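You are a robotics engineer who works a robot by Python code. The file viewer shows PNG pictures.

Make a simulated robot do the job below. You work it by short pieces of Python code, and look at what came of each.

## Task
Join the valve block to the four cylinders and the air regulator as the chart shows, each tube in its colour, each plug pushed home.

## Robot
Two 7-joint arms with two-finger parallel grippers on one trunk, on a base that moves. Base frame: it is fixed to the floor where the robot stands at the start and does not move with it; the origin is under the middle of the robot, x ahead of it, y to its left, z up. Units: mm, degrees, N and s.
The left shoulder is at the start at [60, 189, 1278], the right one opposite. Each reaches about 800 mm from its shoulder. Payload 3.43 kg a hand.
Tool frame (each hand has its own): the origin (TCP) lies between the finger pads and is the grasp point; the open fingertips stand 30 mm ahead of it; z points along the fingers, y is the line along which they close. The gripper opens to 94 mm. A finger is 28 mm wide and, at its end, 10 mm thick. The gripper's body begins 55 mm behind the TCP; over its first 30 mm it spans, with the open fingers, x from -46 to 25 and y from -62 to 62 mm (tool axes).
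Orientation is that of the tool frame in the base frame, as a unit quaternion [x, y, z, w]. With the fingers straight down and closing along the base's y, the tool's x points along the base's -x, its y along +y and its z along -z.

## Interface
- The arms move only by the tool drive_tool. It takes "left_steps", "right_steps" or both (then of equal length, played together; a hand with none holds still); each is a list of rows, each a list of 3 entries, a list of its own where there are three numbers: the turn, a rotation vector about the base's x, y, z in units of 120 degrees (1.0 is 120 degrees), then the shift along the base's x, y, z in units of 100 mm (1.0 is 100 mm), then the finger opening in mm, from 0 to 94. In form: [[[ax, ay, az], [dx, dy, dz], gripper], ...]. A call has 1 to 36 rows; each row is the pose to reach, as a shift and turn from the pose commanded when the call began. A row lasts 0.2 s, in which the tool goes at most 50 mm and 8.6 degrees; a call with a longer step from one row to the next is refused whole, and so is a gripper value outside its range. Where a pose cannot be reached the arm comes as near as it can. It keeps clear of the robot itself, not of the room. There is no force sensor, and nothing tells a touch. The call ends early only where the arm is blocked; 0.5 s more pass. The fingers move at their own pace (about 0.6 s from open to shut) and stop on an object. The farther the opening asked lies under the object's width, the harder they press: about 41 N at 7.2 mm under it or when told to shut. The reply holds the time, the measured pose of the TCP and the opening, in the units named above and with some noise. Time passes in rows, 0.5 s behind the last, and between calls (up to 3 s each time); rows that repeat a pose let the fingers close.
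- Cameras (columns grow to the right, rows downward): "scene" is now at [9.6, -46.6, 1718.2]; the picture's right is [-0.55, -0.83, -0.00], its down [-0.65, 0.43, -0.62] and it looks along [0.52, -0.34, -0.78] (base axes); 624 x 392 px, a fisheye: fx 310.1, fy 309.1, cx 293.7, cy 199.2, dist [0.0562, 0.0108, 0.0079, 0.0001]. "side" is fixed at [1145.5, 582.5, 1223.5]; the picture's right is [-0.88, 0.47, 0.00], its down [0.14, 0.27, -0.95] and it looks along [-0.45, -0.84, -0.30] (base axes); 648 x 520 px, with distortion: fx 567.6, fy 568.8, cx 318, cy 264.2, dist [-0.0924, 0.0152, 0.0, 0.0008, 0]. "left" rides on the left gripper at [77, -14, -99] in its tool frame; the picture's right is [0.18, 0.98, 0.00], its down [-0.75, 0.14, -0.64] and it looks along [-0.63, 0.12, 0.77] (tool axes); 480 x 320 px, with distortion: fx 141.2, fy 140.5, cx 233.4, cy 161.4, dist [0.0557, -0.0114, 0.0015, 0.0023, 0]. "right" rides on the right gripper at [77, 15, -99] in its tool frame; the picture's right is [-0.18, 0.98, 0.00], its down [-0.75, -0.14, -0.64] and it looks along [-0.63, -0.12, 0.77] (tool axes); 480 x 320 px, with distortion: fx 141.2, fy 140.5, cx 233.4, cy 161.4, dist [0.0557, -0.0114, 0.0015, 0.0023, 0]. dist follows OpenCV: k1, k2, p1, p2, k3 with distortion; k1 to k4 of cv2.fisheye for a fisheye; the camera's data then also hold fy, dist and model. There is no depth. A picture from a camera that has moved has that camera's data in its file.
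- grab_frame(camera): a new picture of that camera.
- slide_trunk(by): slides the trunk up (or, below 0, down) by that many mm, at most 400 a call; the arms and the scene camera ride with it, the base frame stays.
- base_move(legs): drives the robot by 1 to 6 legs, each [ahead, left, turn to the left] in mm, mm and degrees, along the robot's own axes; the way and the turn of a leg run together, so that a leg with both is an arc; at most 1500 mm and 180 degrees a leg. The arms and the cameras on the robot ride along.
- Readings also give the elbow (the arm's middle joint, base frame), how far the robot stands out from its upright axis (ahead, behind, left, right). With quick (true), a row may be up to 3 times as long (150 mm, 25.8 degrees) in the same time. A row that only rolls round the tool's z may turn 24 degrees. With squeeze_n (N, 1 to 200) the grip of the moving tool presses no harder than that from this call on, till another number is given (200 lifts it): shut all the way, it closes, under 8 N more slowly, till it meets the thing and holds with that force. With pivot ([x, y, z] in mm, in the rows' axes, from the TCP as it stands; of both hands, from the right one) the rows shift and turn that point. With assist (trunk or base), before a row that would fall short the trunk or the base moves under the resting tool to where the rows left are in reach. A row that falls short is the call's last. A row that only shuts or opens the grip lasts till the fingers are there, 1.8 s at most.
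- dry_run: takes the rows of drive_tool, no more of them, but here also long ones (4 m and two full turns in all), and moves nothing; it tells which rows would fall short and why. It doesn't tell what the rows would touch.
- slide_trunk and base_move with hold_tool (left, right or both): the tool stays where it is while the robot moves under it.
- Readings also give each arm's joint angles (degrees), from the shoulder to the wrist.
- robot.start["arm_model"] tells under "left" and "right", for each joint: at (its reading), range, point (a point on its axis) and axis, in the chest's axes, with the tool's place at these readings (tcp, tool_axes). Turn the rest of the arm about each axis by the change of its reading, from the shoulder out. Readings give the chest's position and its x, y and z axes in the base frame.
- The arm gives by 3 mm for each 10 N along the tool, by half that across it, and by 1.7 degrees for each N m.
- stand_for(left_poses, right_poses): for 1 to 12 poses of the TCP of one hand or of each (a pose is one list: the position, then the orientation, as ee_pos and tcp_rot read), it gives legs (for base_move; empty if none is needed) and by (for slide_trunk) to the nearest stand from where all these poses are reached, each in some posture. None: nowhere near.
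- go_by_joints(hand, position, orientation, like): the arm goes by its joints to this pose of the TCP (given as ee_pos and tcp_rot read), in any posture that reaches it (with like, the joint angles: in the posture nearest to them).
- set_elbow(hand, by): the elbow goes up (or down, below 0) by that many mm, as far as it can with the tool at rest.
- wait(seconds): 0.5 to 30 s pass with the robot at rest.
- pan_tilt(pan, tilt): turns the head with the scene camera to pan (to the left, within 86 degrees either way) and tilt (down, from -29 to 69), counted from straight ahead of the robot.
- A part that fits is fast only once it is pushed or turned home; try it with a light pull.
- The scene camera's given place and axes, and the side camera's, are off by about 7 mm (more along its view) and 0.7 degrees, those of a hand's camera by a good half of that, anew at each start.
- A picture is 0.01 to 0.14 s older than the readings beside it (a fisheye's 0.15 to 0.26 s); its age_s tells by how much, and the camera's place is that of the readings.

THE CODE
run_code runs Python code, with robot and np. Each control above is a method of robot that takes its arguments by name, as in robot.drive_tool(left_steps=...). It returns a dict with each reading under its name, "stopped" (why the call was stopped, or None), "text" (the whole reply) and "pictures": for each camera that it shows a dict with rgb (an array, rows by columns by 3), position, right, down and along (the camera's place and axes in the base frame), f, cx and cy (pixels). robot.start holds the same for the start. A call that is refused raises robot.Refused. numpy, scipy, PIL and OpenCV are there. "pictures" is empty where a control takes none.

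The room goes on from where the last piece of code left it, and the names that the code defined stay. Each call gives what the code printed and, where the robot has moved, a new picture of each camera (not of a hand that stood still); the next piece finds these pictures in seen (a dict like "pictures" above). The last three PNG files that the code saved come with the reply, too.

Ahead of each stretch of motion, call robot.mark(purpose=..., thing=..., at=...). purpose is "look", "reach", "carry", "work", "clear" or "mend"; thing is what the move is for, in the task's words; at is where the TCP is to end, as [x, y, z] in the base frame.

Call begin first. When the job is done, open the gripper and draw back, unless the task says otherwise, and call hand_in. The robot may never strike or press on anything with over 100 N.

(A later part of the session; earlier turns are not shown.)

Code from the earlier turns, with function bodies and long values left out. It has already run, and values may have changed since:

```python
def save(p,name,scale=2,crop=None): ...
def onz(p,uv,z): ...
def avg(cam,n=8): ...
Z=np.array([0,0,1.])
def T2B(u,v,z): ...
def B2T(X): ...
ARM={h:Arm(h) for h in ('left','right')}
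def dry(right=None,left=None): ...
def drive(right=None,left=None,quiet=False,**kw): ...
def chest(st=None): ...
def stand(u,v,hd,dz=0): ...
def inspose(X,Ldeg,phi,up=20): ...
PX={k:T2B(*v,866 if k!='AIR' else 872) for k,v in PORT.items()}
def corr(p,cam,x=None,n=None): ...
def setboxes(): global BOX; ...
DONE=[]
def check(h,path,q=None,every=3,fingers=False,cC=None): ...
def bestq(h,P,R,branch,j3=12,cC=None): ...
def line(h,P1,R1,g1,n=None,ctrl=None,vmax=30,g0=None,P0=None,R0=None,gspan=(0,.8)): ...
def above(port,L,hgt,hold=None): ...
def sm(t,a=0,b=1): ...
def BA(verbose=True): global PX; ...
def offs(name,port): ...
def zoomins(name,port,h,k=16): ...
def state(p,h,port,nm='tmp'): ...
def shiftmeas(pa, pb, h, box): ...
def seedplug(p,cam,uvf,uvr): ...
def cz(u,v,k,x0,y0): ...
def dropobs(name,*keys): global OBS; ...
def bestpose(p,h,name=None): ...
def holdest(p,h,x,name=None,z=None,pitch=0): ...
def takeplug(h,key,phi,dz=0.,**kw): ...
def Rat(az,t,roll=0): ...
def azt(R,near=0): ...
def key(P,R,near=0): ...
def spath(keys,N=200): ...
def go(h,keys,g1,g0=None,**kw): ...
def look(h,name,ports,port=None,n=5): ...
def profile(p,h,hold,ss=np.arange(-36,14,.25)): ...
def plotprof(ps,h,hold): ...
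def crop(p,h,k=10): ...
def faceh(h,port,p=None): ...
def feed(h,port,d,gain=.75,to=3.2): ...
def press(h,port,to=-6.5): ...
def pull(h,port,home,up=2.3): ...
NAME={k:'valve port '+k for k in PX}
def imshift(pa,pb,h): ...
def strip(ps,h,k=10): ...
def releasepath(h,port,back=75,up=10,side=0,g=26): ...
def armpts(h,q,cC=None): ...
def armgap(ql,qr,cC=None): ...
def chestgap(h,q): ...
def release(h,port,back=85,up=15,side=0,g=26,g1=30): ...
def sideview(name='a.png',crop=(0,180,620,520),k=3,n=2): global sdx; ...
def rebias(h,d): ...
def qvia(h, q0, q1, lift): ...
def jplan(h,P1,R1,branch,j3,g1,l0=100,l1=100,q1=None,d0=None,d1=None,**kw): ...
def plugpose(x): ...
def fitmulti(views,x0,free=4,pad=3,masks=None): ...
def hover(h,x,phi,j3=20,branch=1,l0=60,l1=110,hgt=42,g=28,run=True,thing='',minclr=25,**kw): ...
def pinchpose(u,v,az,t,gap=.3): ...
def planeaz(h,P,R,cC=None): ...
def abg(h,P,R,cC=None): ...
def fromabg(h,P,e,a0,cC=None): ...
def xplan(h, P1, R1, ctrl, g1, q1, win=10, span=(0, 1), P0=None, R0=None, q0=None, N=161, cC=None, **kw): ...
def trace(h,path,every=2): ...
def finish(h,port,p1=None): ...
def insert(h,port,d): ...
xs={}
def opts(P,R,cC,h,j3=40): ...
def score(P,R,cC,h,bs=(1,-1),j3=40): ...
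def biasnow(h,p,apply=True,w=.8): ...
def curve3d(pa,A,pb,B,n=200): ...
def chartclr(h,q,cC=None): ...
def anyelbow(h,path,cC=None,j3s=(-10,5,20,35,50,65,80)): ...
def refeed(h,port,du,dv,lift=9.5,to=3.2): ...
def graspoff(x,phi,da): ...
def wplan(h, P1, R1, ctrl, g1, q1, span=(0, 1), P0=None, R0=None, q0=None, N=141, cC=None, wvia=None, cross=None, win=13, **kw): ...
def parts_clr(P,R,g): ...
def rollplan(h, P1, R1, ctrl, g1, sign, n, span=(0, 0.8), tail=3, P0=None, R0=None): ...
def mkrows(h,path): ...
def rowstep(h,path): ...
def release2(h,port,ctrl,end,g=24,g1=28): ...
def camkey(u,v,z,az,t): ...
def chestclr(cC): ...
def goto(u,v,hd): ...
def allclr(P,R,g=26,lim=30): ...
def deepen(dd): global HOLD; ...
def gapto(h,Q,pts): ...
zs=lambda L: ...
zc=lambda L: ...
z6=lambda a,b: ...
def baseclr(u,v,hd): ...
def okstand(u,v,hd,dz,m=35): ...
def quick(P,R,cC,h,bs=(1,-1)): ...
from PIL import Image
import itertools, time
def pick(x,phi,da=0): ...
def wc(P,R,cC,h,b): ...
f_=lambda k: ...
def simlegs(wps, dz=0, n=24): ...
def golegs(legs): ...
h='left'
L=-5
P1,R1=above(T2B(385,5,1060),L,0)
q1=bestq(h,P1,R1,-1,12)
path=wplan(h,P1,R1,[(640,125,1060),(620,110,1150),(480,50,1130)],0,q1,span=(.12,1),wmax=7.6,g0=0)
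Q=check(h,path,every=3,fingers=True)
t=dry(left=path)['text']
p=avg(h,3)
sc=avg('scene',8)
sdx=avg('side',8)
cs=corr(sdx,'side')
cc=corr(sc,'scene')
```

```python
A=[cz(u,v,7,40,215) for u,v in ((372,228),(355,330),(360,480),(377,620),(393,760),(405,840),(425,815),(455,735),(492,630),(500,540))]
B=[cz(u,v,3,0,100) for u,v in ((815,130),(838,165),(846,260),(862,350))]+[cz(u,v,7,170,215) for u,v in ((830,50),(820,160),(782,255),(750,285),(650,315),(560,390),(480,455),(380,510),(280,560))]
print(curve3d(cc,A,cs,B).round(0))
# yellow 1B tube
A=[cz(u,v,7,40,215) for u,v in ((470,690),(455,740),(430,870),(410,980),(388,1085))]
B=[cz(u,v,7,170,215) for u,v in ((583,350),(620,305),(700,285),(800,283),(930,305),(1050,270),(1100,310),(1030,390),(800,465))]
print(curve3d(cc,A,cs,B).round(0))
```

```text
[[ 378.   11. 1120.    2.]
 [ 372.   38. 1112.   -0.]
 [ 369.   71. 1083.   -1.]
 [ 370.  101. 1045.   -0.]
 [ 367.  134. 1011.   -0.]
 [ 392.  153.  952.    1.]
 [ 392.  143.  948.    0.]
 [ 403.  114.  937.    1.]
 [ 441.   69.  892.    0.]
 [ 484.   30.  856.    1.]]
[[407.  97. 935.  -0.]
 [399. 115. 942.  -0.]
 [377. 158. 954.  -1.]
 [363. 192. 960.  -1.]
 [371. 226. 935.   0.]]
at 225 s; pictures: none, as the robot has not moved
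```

```python
P2,R2=above('3A',L,20)
path=line(h,P2,R2,0,ctrl=[T2B(440,-12,1010),T2B(392,-10,975)],vmax=34,g0=0)
Q=check(h,path,every=2,fingers=False); t=dry(left=path)['text']; print(t); print(allclr(P2,R2,12))
if t.startswith('every'):
    drive(left=path); p,sdx,pics=look(h,'L17',['3A','4A','3B','4B']); BA(False); d=offs('L17','3A')
    Image.fromarray(zoomins('L17','3A',h)).save('c.png'); save(p,'b.png',2); sideview('a.png',(120,150,400,380),4.5,4)
```

```text
0 [ 412.    1. 1085.] [   6   49    2   65 -159 -101   29] e 0.000 clr 130 chart
2 [ 419.   -6. 1036.] [   6   54    3   63 -159  -97   27] e 0.000 clr 117 chart
4 [406.  -8. 981.] [   5   56    7   65 -159  -89   25] e 0.000 clr 105 plug2B
6 [389.  -4. 933.] [   4   58   10   68 -158  -82   23] e 0.000 clr 55 plug2B
7 [388.  -3. 924.] [   4   58   11   68 -158  -81   23] e 0.000 clr 45 plug2B
rows 8 min clr 45 plug2B at 7 max e 0.000 max dq [1. 3. 2. 2. 0. 4. 1.] steps 28.3 0.0
every row is in reach
{'valve': np.float64(22.6), 'plug2A': np.float64(21.8), 'plug2B': np.float64(23.7)}
left T [387.6  -4.8 921.6] err(uvz) [-0.03, -1.71, -2.33] ang 0.37 w 12.4 q [3.8, 58.1, 11.5, 67.6, -158.1, -80.5, 22.4] chest z 1143.0
L17 3A [363.2   1.5] amp 62 rel 0.09; L17 4A [362.6 -42.4] amp 70 rel 0.08; L17 3B [422.9   0.9] amp 68 rel 0.09; L17 4B [422.3 -43.1] amp 110 rel 0.10; 
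L17 pin-port (u,v) [0.29, -2.22] face height 18.68 tilt [-0.2, 0.14] VN [0.99, -0.0, -0.49, -0.0, 0.08, 0.01]
at 228 s; pictures: scene, left, side, c.png, b.png, a.png
```

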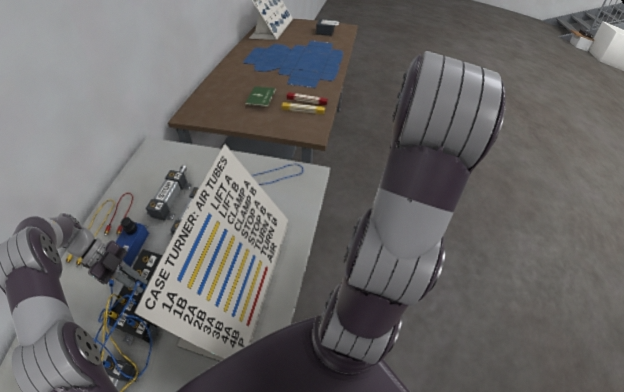

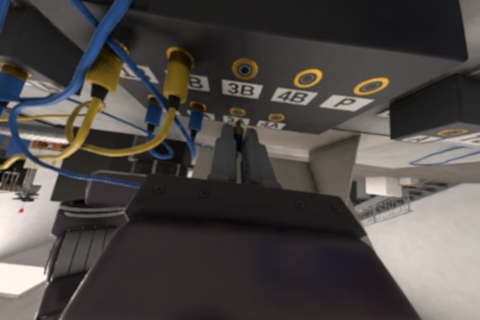

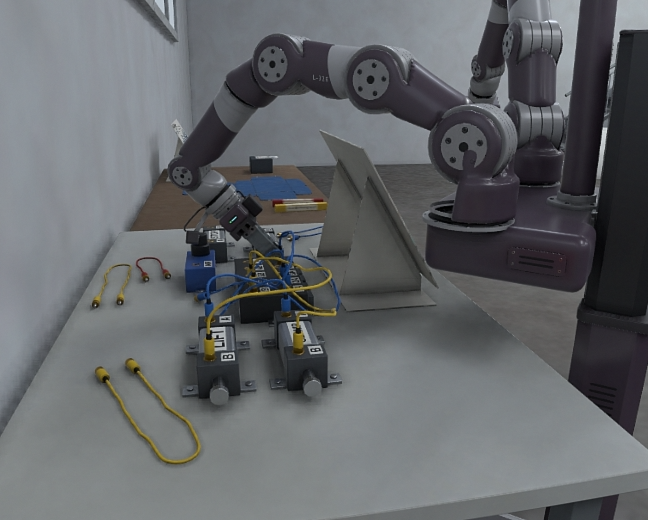

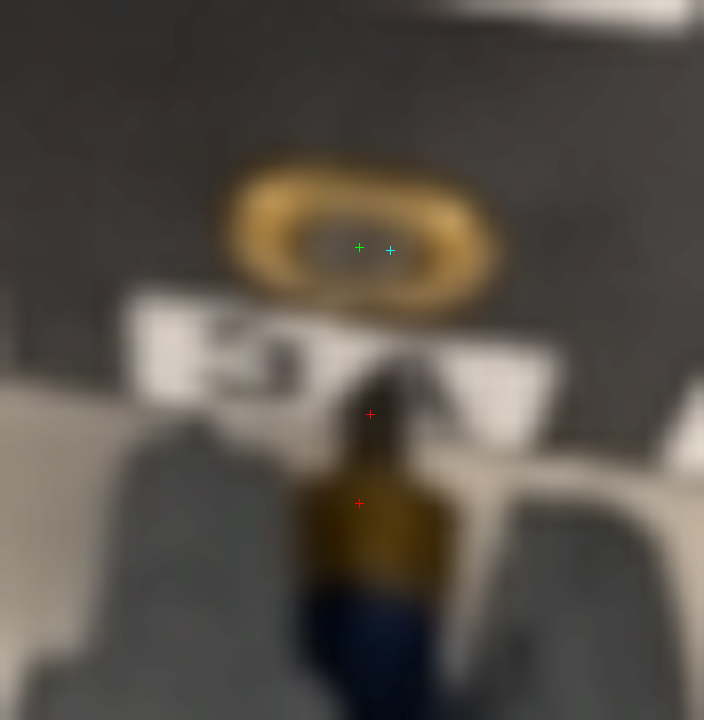

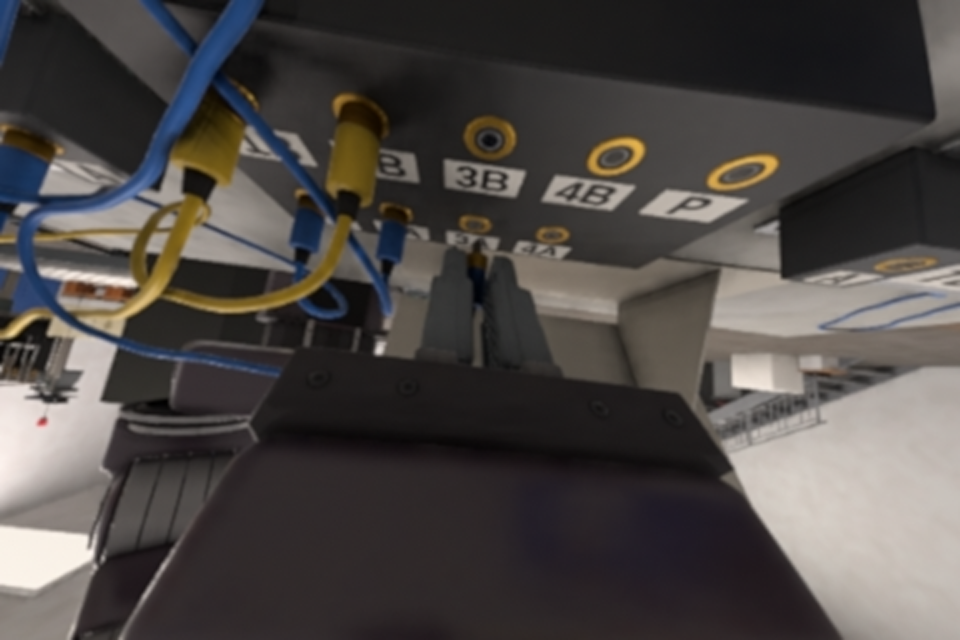

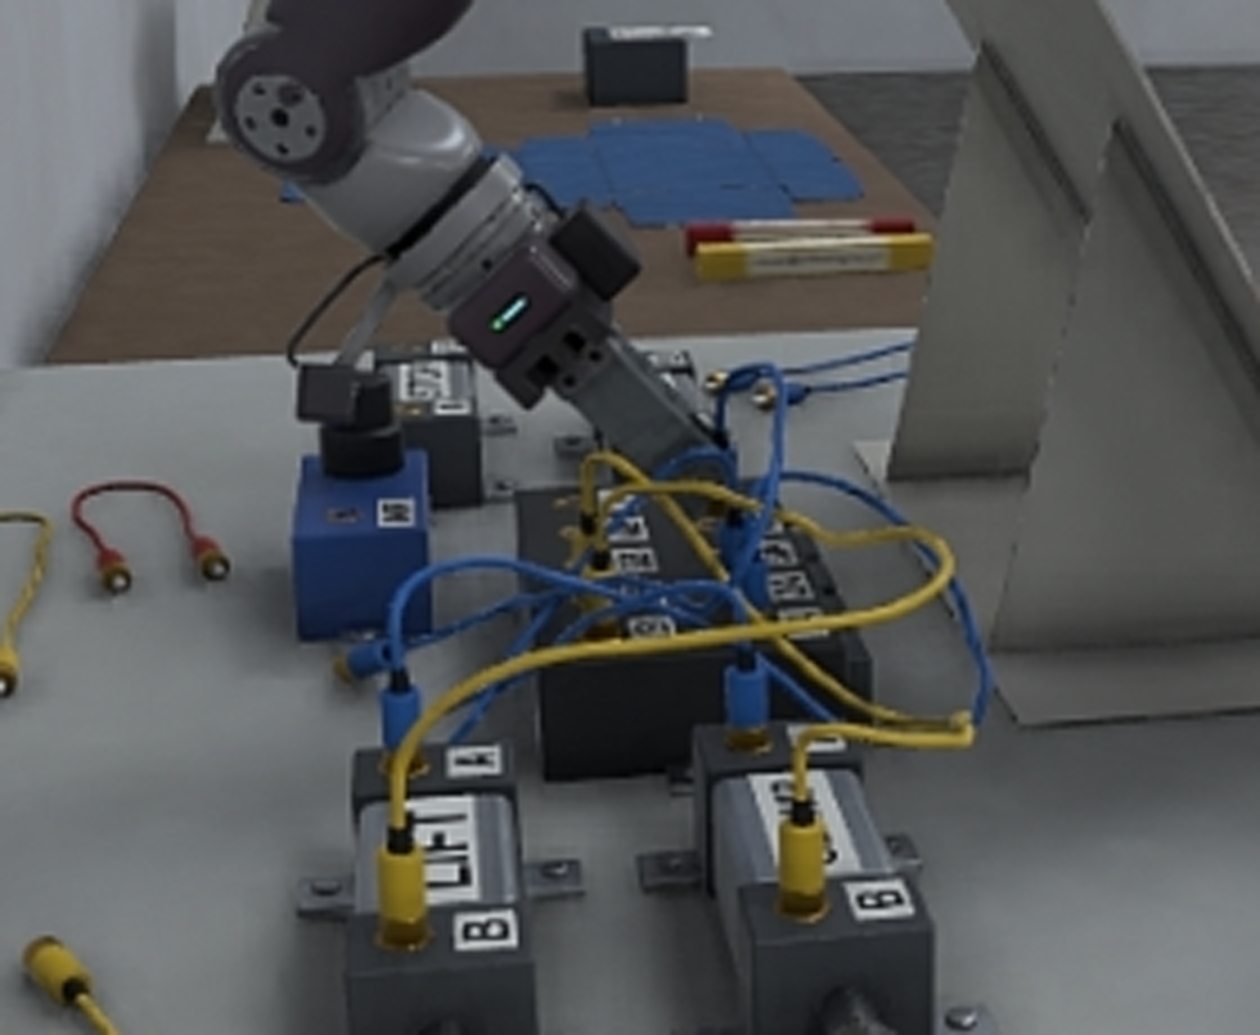

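```python
ok,ps=insert(h,'3A',d); Image.fromarray(strip(ps,h)).save('c.png'); print(ok); sideview('a.png',(120,150,400,380),4.5,4)
```

```text
left T [387.8  -1.7 910.2] err(uvz) [0.43, -0.44, 3.01] ang 0.64 w 12.4 q [4.0, 60.1, 11.7, 66.4, -158.2, -80.0, 22.0] chest z 1142.8
   face h 7.39 (cmd 3.20) lag 4.19 lateral [-0.71, 1.17]
DID NOT ENTER
False
at 229 s; pictures: scene, left, side, c.png, a.png
```

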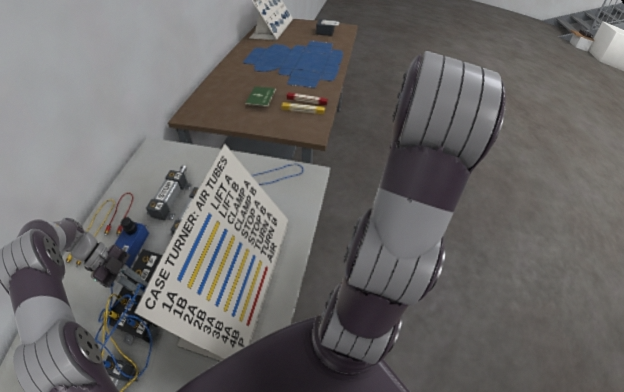

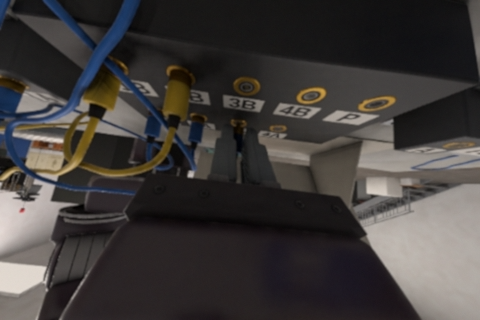

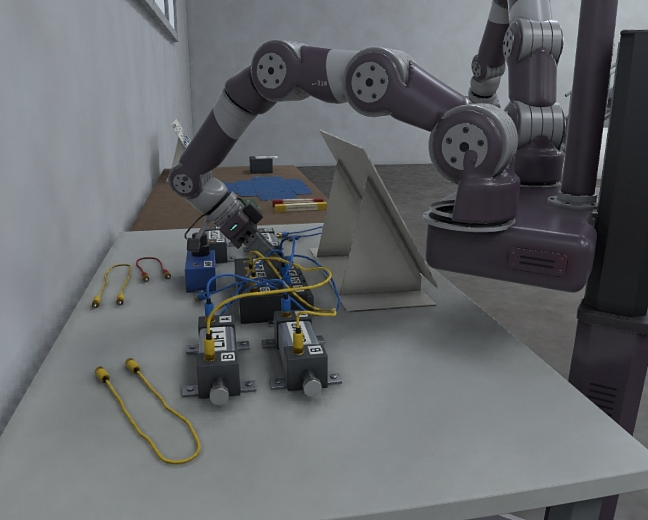

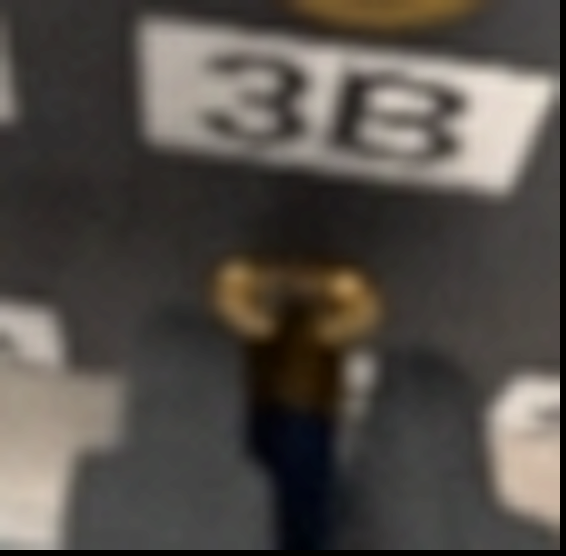

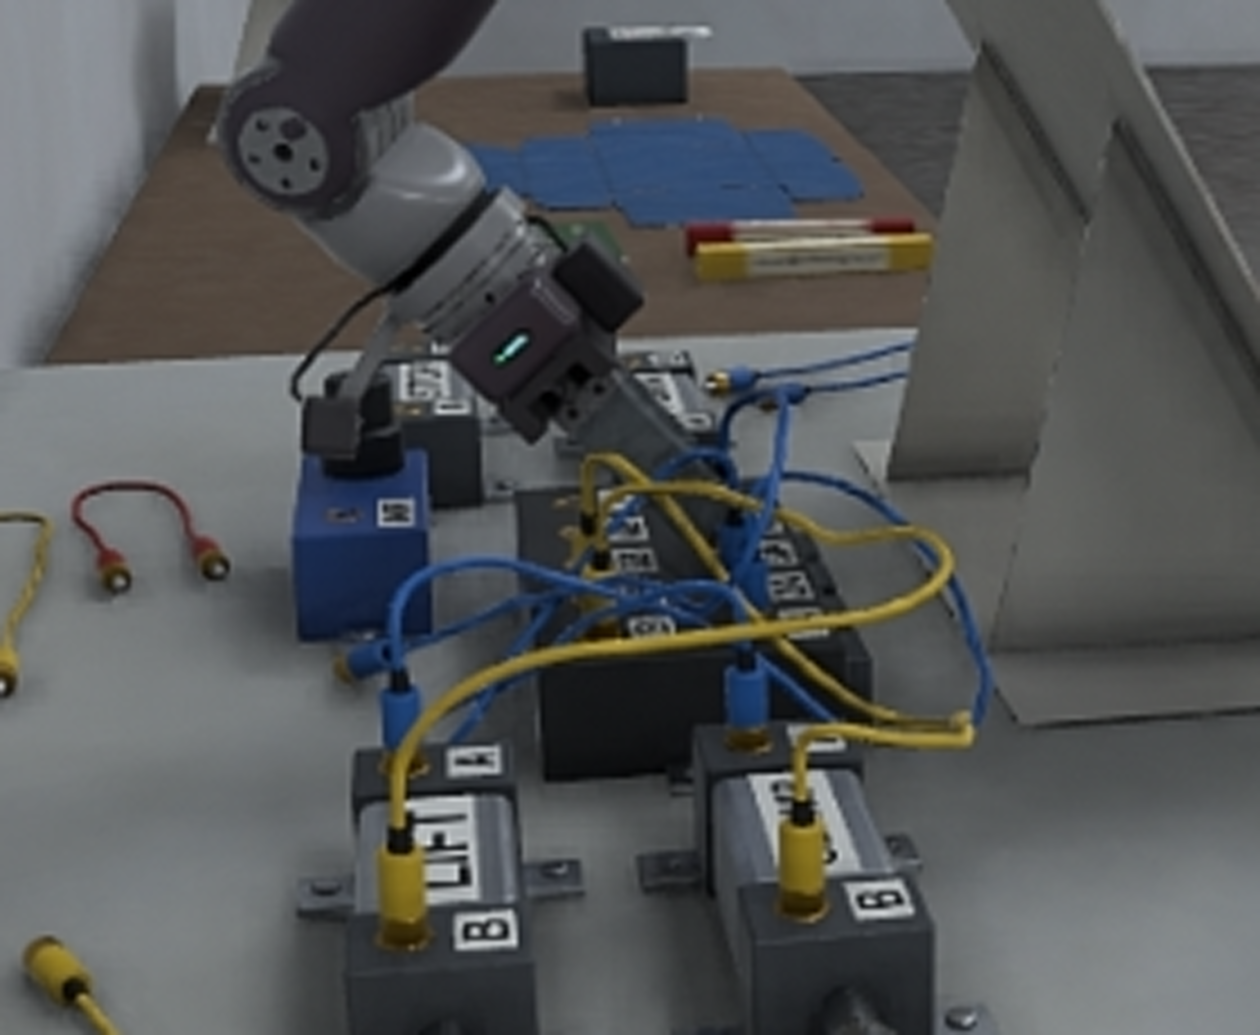

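```python
p,sdx,pics=look(h,'L18',['4A','3B','4B','P'],n=10); BA(False); d=offs('L18','3A')
Image.fromarray(zoomins('L18','3A',h)).save('c.png'); 
for i in range(3): faceh(h,'3A')
```

```text
L18 4A [358.2 -44.3] amp 63 rel 0.07; L18 3B [420.7   0.3] amp 58 rel 0.10; L18 4B [419.7 -45.1] amp 107 rel 0.06; L18 P [419.2 -90.5] amp 98 rel 0.08; 
L18 pin-port (u,v) [-0.58, 0.57] face height 6.12 tilt [-0.5, 0.32] VN [0.64, -1.35, -0.22, 0.07, 0.06, -0.07]
   face h 7.18 (cmd 2.98) lag 4.19 lateral [-0.62, 1.01]
   face h 7.18 (cmd 2.98) lag 4.19 lateral [-0.62, 1.01]
   face h 7.18 (cmd 2.98) lag 4.19 lateral [-0.62, 1.01]
at 229 s; pictures: c.png
```

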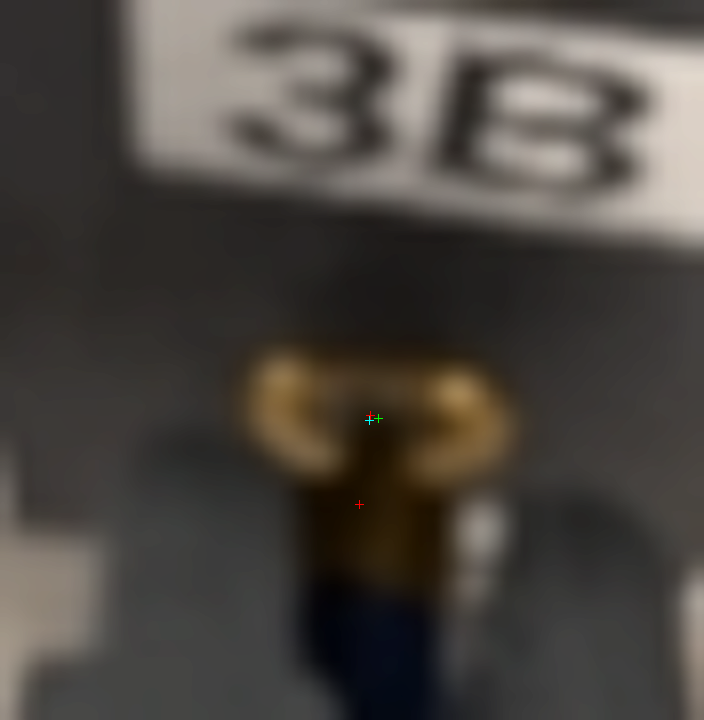

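```python
f2,c2,p2=press(h,'3A')
p,sdx,pics=look(h,'L19',['3B','4B','P'],n=6); BA(False); d=offs('L19','3A')
if d[2]<1.3:
    f3,c3,p3=pull(h,'3A',min(max(f2+.4,-.6),.9)); print('shift',imshift(p2,p3,h)); Image.fromarray(strip([ps[0],p2,p3],h)).save('c.png')
else: Image.fromarray(strip([ps[0],p2],h)).save('c.png')
```

```text
left T [387.6  -2.2 903.6] err(uvz) [0.16, -0.94, 5.89] ang 0.90 w 12.4 q [4.2, 61.3, 11.6, 65.5, -158.0, -80.1, 21.6] chest z 1143.0
   face h -0.38 (cmd -6.50) lag 6.12 lateral [-0.38, 0.93]
L19 3B [424.2   0.7] amp 52 rel 0.10; L19 4B [423.2 -43.3] amp 96 rel 0.10; L19 P [422.8 -87.3] amp 88 rel 0.10; 
L19 pin-port (u,v) [-0.73, 0.52] face height -0.33 tilt [-0.84, 0.14] VN [0.55, 0.18, 0.18, -0.01, 0.03, -0.03]
left T [387.1  -2.3 904. ] err(uvz) [-0.32, -1.08, -2.52] ang 0.39 w 12.4 q [3.8, 59.9, 12.2, 66.8, -158.2, -78.8, 21.8] chest z 1143.2
   face h 0.74 (cmd 2.32) lag -1.58 lateral [-1.12, 0.19]
shift [0.07000000029802322, -0.6399999856948853]
at 230 s; pictures: scene, left, side, c.png
```

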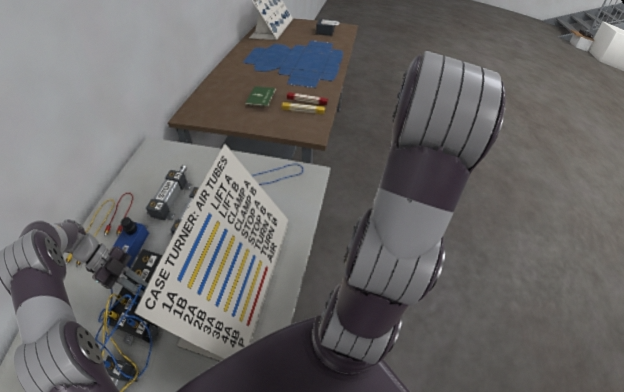

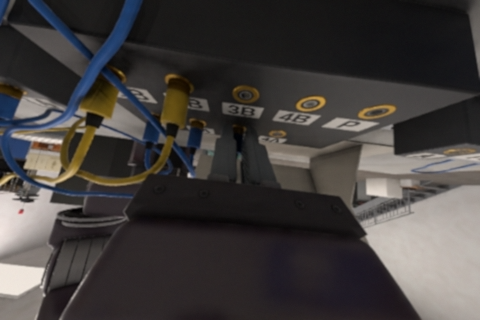

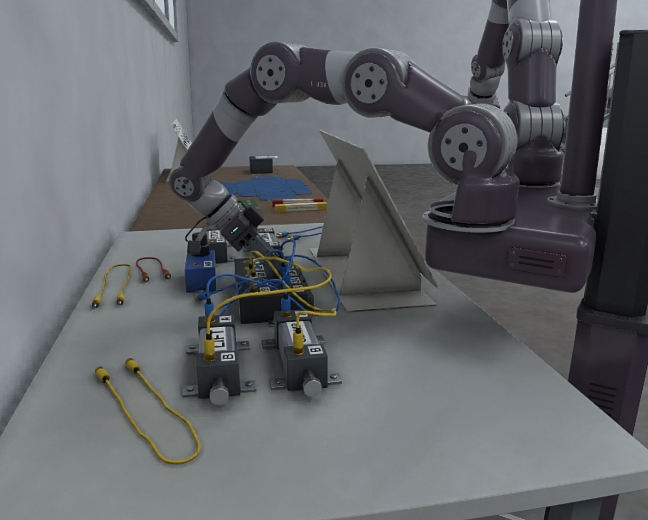

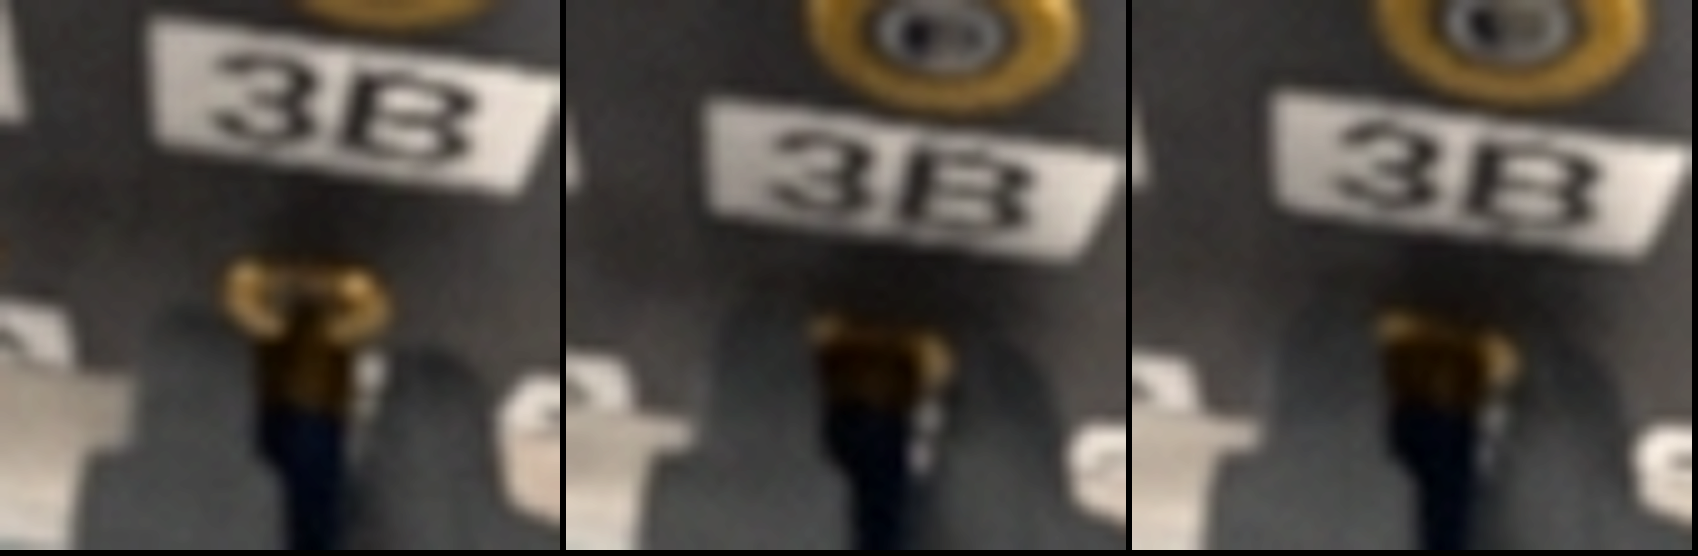

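```python
port='3A'; P0,Rc,_=releasepath(h,port); zt=Rc[:,2]
def fkq(h,q,cC=None):
    c,C=cC or chest(); p,R,_,_=ARM[h].fk(np.array(q,float)); return c+C@p,C@R
qp=np.array([55,32,12,98,-140,-45,10.]); P1,R1=fkq(h,qp); print(key(P1,R1).round(0))
k1=B2T(P0-zt*90); k2=B2T(P0-zt*130+50*Z)
pth=wplan(h,P1,R1,[tuple(k1),tuple(k2),(480,150,1120)],28,qp,span=(.25,1),P0=P0,R0=Rc,g0=24,wmax=7.5)
pathL=[(P0,Rc,24)]+pth
Q=check(h,pathL,every=2,fingers=True); print(dry(left=pathL)['text'],rowstep(h,pathL),min(chestgap(h,q) for q in Q))
# right-hand jobs
hr='right'
TK={'B4n':pick(xs['B4n'],43),'B4f':pick(xs['B4f'],43),'Rn':pick(xs['Rn'],45,-7),'Ypinch':pinchpose(700,-262,0,45,.6)}
for k,PR in TK.items(): print(k,allclr(*PR,g=24,lim=45))
```

```text
[555. 300. 993.  56. -18. -21.]
0 [387.  -1. 904.] [   4   60   12   67 -158  -79   22] e 0.000 clr 3 valve
2 [416.  -2. 942.] [   6   55   11   68 -158  -79   22] e 0.000 clr 19 plug2B
4 [ 453.   19. 1007.] [  12   43   11   75 -156  -75   20] e 0.000 clr 67 plug2B
6 [ 474.   66. 1044.] [  21   31   13   85 -151  -66   18] e 0.000 clr 107 plug1B
8 [ 492.  125. 1058.] [  30   22   16   94 -147  -59   15] e 0.000 clr 129 plugLA
10 [ 512.  194. 1051.] [  41   19   18   98 -144  -52   13] e 0.000 clr 106 plugLA
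12 [ 539.  265. 1019.] [  51   23   20   96 -142  -47   12] e 0.000 clr 94 plugLB
14 [555. 300. 993.] [  55   28   20   93 -141  -46   11] e 0.000 clr 65 plugLB
rows 15 min clr 3 valve at 0 max e 0.000 max dq [5. 7. 1. 6. 2. 4. 1.] steps 41.3 7.0
every row is in reach 7.096250298941993 212.18721287517883
B4n {'chart': np.float64(40.3), 'table': np.float64(0.8)}
B4f {'table': np.float64(0.8)}
Rn {'table': np.float64(0.8), 'air': np.float64(19.3), 'knob': np.float64(30.7), 'Scyl': np.float64(34.0)}
Ypinch {'wall': np.float64(38.6), 'table': np.float64(0.0)}
at 230 s; pictures: scene, side
```

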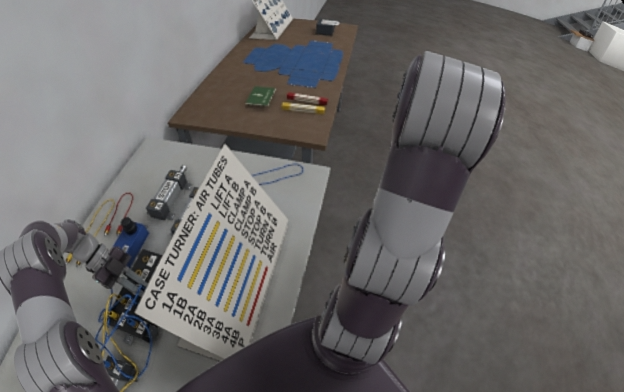

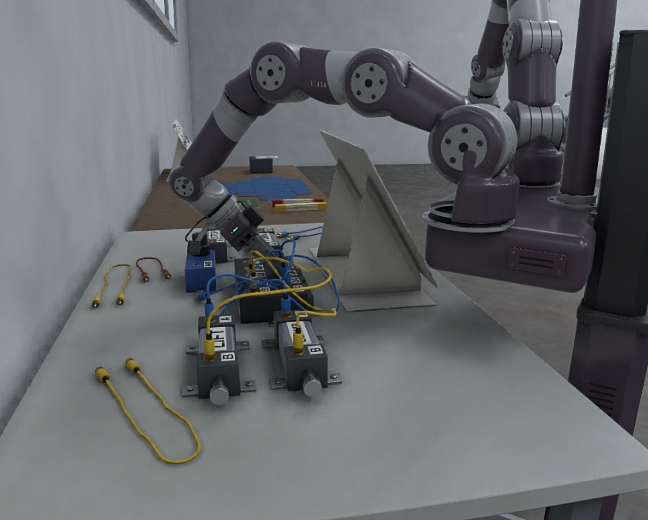

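```python
qp=np.array([55,16,12,100,-140,-50,10.]); P1,R1=fkq(h,qp); print(key(P1,R1).round(0))
pth=wplan(h,P1,R1,[tuple(k1),tuple(k2),(480,130,1120)],28,qp,span=(.25,1),P0=P0,R0=Rc,g0=24,wmax=7.5)
pathL=[(P0,Rc,24)]+pth
Q=check(h,pathL,every=3,fingers=True); t=dry(left=pathL)['text']; print(t,rowstep(h,pathL),min(chestgap(h,q) for q in Q))
if t.startswith('every') and B2T(P1)[2]>1060:
    robot.mark(purpose='clear',thing='let go of the plug in '+NAME['3A'],at=P1.tolist())
    drive(left=pathL); DONE.append('3A'); setboxes()
    sc=avg('scene',8); save(sc,'b.png',7,(40,215,190,392)); sideview('a.png',(120,200,400,380),4.5,6)
```

```text
[ 556.  292. 1104.   51.  -11.  -29.]
0 [387.  -1. 904.] [   4   60   12   67 -158  -79   22] e 0.000 clr 3 valve
3 [436.   2. 975.] [   8   51   10   69 -158  -78   22] e 0.000 clr 37 plug2B
6 [ 474.   59. 1053.] [  20   31   12   84 -151  -68   18] e 0.000 clr 116 plug1B
9 [ 501.  145. 1093.] [  34   17   15   96 -145  -59   14] e 0.000 clr 138 wall
12 [ 537.  250. 1106.] [  50   12   16  100 -141  -52   11] e 0.000 clr 138 wall
14 [ 556.  292. 1104.] [  55   14   16   98 -140  -50   10] e 0.000 clr 133 wall
rows 15 min clr 3 valve at 0 max e 0.000 max dq [5. 7. 1. 5. 2. 4. 1.] steps 40.4 6.9
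every row is in reach 6.939084912978788 212.18721287517883
left T [ 555.6  291.1 1104.2] err(uvz) [0.02, -1.11, -0.16] ang 0.09 w 28.5 q [55.3, 14.0, 16.3, 97.1, -140.4, -50.7, 10.3] chest z 1143.1
at 234 s; pictures: scene, left, side, b.png, a.png
```

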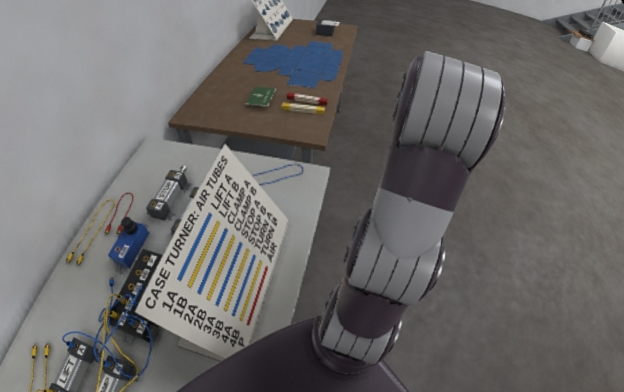

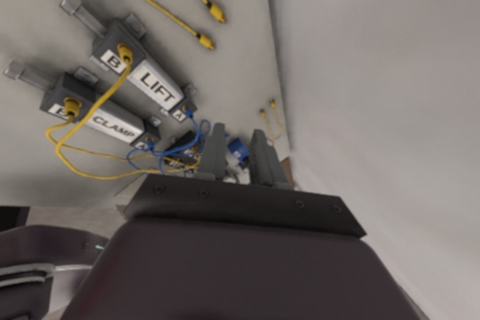

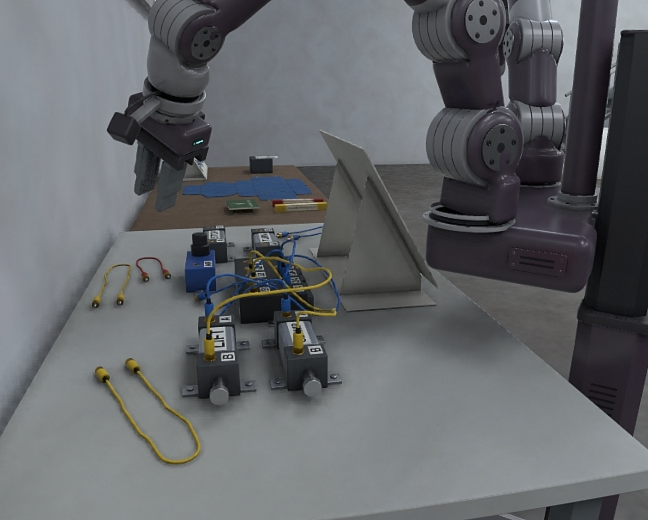

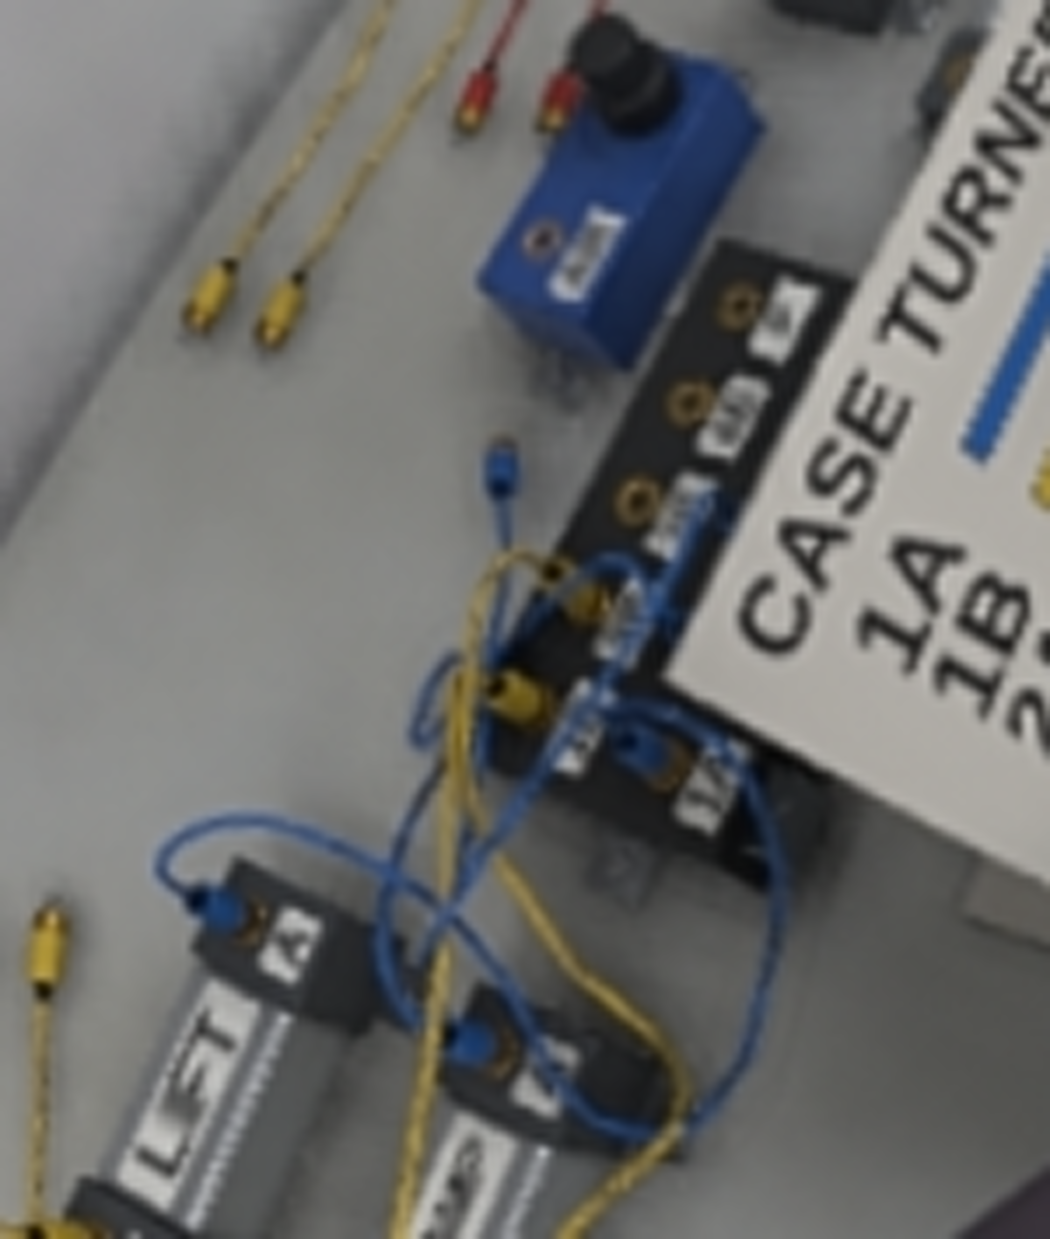

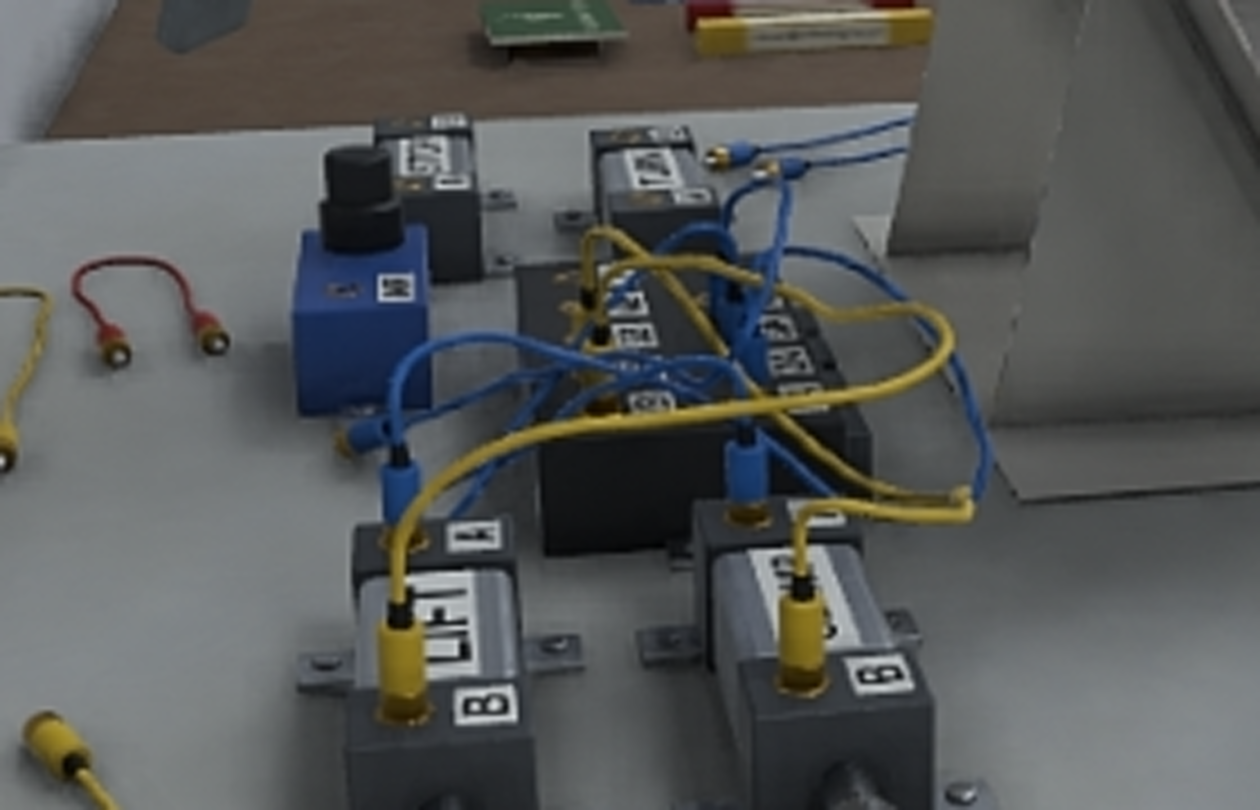

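```python
hr='right'; t0=time.time()
STS=[s for s in itertools.product((-260,-200,-140,-80,-50,-20,10,40),range(-400,51,50),range(-45,61,15),(-60,0,60,120)) if okstand(*s,38)]
print(len(STS))
CC=[stand(*s) for s in STS]
TK={'B4n':pick(xs['B4n'],43),'Bfree':pick(np.array([440,-500,-10,0,0.]),43),'Rn':pick(xs['Rn'],45,-7),'Rfree':pick(np.array([640,-10,80,0,0.]),45),'Ypinch':pinchpose(700,-262,0,45,.6)}
for port,Ls in (('TA',(-20,-45,-70)),('4A',(-25,10)),('AIR',(107,135,165)),('P',(60,)),('TB',(0,-45,-90)),('4B',(20,))):
    for L_ in Ls: TK[port+str(L_)]=inspose(PX[port],L_,44,0)
M={k:np.array([quick(*PR,cC,hr)[0] for cC in CC]) for k,PR in TK.items()}; print(time.time()-t0)
for k in TK:
    i=np.argsort(-M[k])[:3]; print(k,(M[k]>15).sum(),[(STS[j],int(M[k][j])) for j in i])
def best(keys,n=6,full=()):
    m=np.min([M[k] for k in keys],0); idx=np.argsort(-m)[:60 if full else n]; out=[]
    for j in idx:
        if m[j]<5: break
        sc_=[score(*TK[k],CC[j],hr)[0] for k in full]; out.append((round(min([m[j]]+sc_)),STS[j],[int(M[k][j]) for k in keys],np.round(sc_).tolist()))
    out.sort(key=lambda r:-r[0]); print(keys); [print('   ',r) for r in out[:n]]
best(['B4n','TA-20'],full=['B4n']); best(['B4n','TA-45'],full=['B4n']); best(['B4n','TA-70'],full=['B4n'])
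best(['Bfree','4A-25'],full=['Bfree']);best(['Bfree','4A10'],full=['Bfree']); best(['Ypinch','Rn']); best(['Rn','AIR107','Rfree','P60']); best(['Rn','AIR135','Rfree','P60'])
```

```text
1385
9.030503511428833
B4n 1075 [((40, -200, 0, 60), 200), ((-20, -250, 15, 60), 189), ((-50, -200, 15, -60), 187)]
Bfree 543 [((-200, -50, 15, -60), 102), ((-80, 0, -15, -60), 99), ((-260, -150, 60, -60), 97)]
Rn 2 [((-20, -250, 30, 0), 17), ((-80, -300, 45, -60), 15), ((10, 50, 0, 120), -999)]
Rfree 0 [((-50, -50, 30, 0), 6), ((-80, -100, 45, 0), 6), ((-80, -50, 30, -60), 5)]
Ypinch 119 [((-80, -300, 45, -60), 80), ((-80, -50, 30, -60), 64), ((-80, -200, 30, -60), 57)]
TA-20 62 [((10, -250, 15, 60), 51), ((-20, -250, 30, 0), 49), ((-20, -250, 30, 60), 48)]
TA-45 271 [((-20, -250, 30, 0), 133), ((-80, -300, 45, 0), 116), ((-50, -250, 30, 0), 114)]
TA-70 547 [((-80, -300, 45, -60), 202), ((-20, -250, 30, 0), 194), ((-80, -250, 30, -60), 176)]
4A-25 181 [((-50, -150, 45, 60), 78), ((-20, -100, 30, 60), 76), ((-50, -150, 30, 0), 76)]
4A10 0 [((-50, -200, 45, 60), 4), ((-20, -150, 30, 60), 2), ((-20, -150, 15, 0), 2)]
AIR107 156 [((-140, 50, 60, -60), 125), ((-80, 50, 45, 0), 124), ((-140, 0, 60, -60), 115)]
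AIR135 385 [((-140, 50, 60, -60), 191), ((-80, 50, 45, 0), 188), ((-80, 50, 30, -60), 187)]
AIR165 667 [((-80, 50, 30, -60), 238), ((-80, 0, 30, -60), 230), ((-140, 0, 60, -60), 229)]
P60 100 [((-140, 50, 60, -60), 96), ((-50, 50, 45, 60), 91), ((-80, 50, 60, 60), 89)]
TB0 2 [((-80, 0, 45, 0), 16), ((-50, 50, 30, 0), 16), ((10, 50, 15, 60), 14)]
TB-45 131 [((40, -250, 0, 60), 78), ((10, -250, 15, 60), 73), ((10, -250, 0, 0), 70)]
TB-90 546 [((-80, -300, 45, -60), 231), ((-80, -300, 30, -60), 219), ((-20, -250, 30, 0), 215)]
4B20 0 [((-260, -400, -45, -60), -999), ((-260, -400, -45, 0), -999), ((-260, -400, -45, 60), -999)]
['B4n', 'TA-20']
    (45, (10, -250, 15, 60), [119, 51], [45.0])
    (44, (-20, -250, 15, 0), [176, 46], [44.0])
    (42, (-80, -300, 45, 0), [43, 41], [43.0])
    (40, (40, -200, 0, 60), [200, 40], [45.0])
    (40, (-80, -300, 45, 60), [43, 39], [45.0])
    (39, (-50, -250, 30, 0), [97, 39], [45.0])
['B4n', 'TA-45']
    (45, (-20, -200, 15, 0), [165, 102], [45.0])
    (45, (10, -200, 15, 60), [109, 100], [45.0])
    (45, (-50, -250, 30, 0), [97, 114], [45.0])
    (45, (10, -250, 15, 60), [119, 95], [45.0])
    (45, (10, -200, 0, 0), [184, 95], [45.0])
    (45, (-80, -250, 30, 0), [154, 91], [45.0])
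['B4n', 'TA-70']
    (45, (-20, -200, 15, 0), [165, 163], [45.0])
    (45, (-50, -150, 15, -60), [157, 156], [45.0])
    (45, (-20, -150, 0, -60), [157, 152], [45.0])
    (45, (10, -200, 0, 0), [184, 149], [45.0])
    (45, (10, -150, 0, 0), [179, 148], [45.0])
    (45, (-80, -250, 30, 0), [154, 146], [45.0])
['Bfree', '4A-25']
    (30, (10, 0, 15, 120), [49, 40], [30.0])
    (30, (-80, -50, 15, -60), [40, 38], [30.0])
    (30, (10, 0, 0, 60), [41, 38], [30.0])
    (30, (-50, -50, 0, -60), [38, 39], [30.0])
    (30, (10, 0, 15, 60), [37, 46], [30.0])
    (30, (-20, 0, 15, 60), [45, 35], [30.0])
['Bfree', '4A10']
['Ypinch', 'Rn']
    (18, (-20, -250, 30, 0), [51, 17], [])
    (16, (-80, -300, 45, -60), [80, 15], [])
['Rn', 'AIR107', 'Rfree', 'P60']
['Rn', 'AIR135', 'Rfree', 'P60']
at 234 s; pictures: none, as the robot has not moved
```

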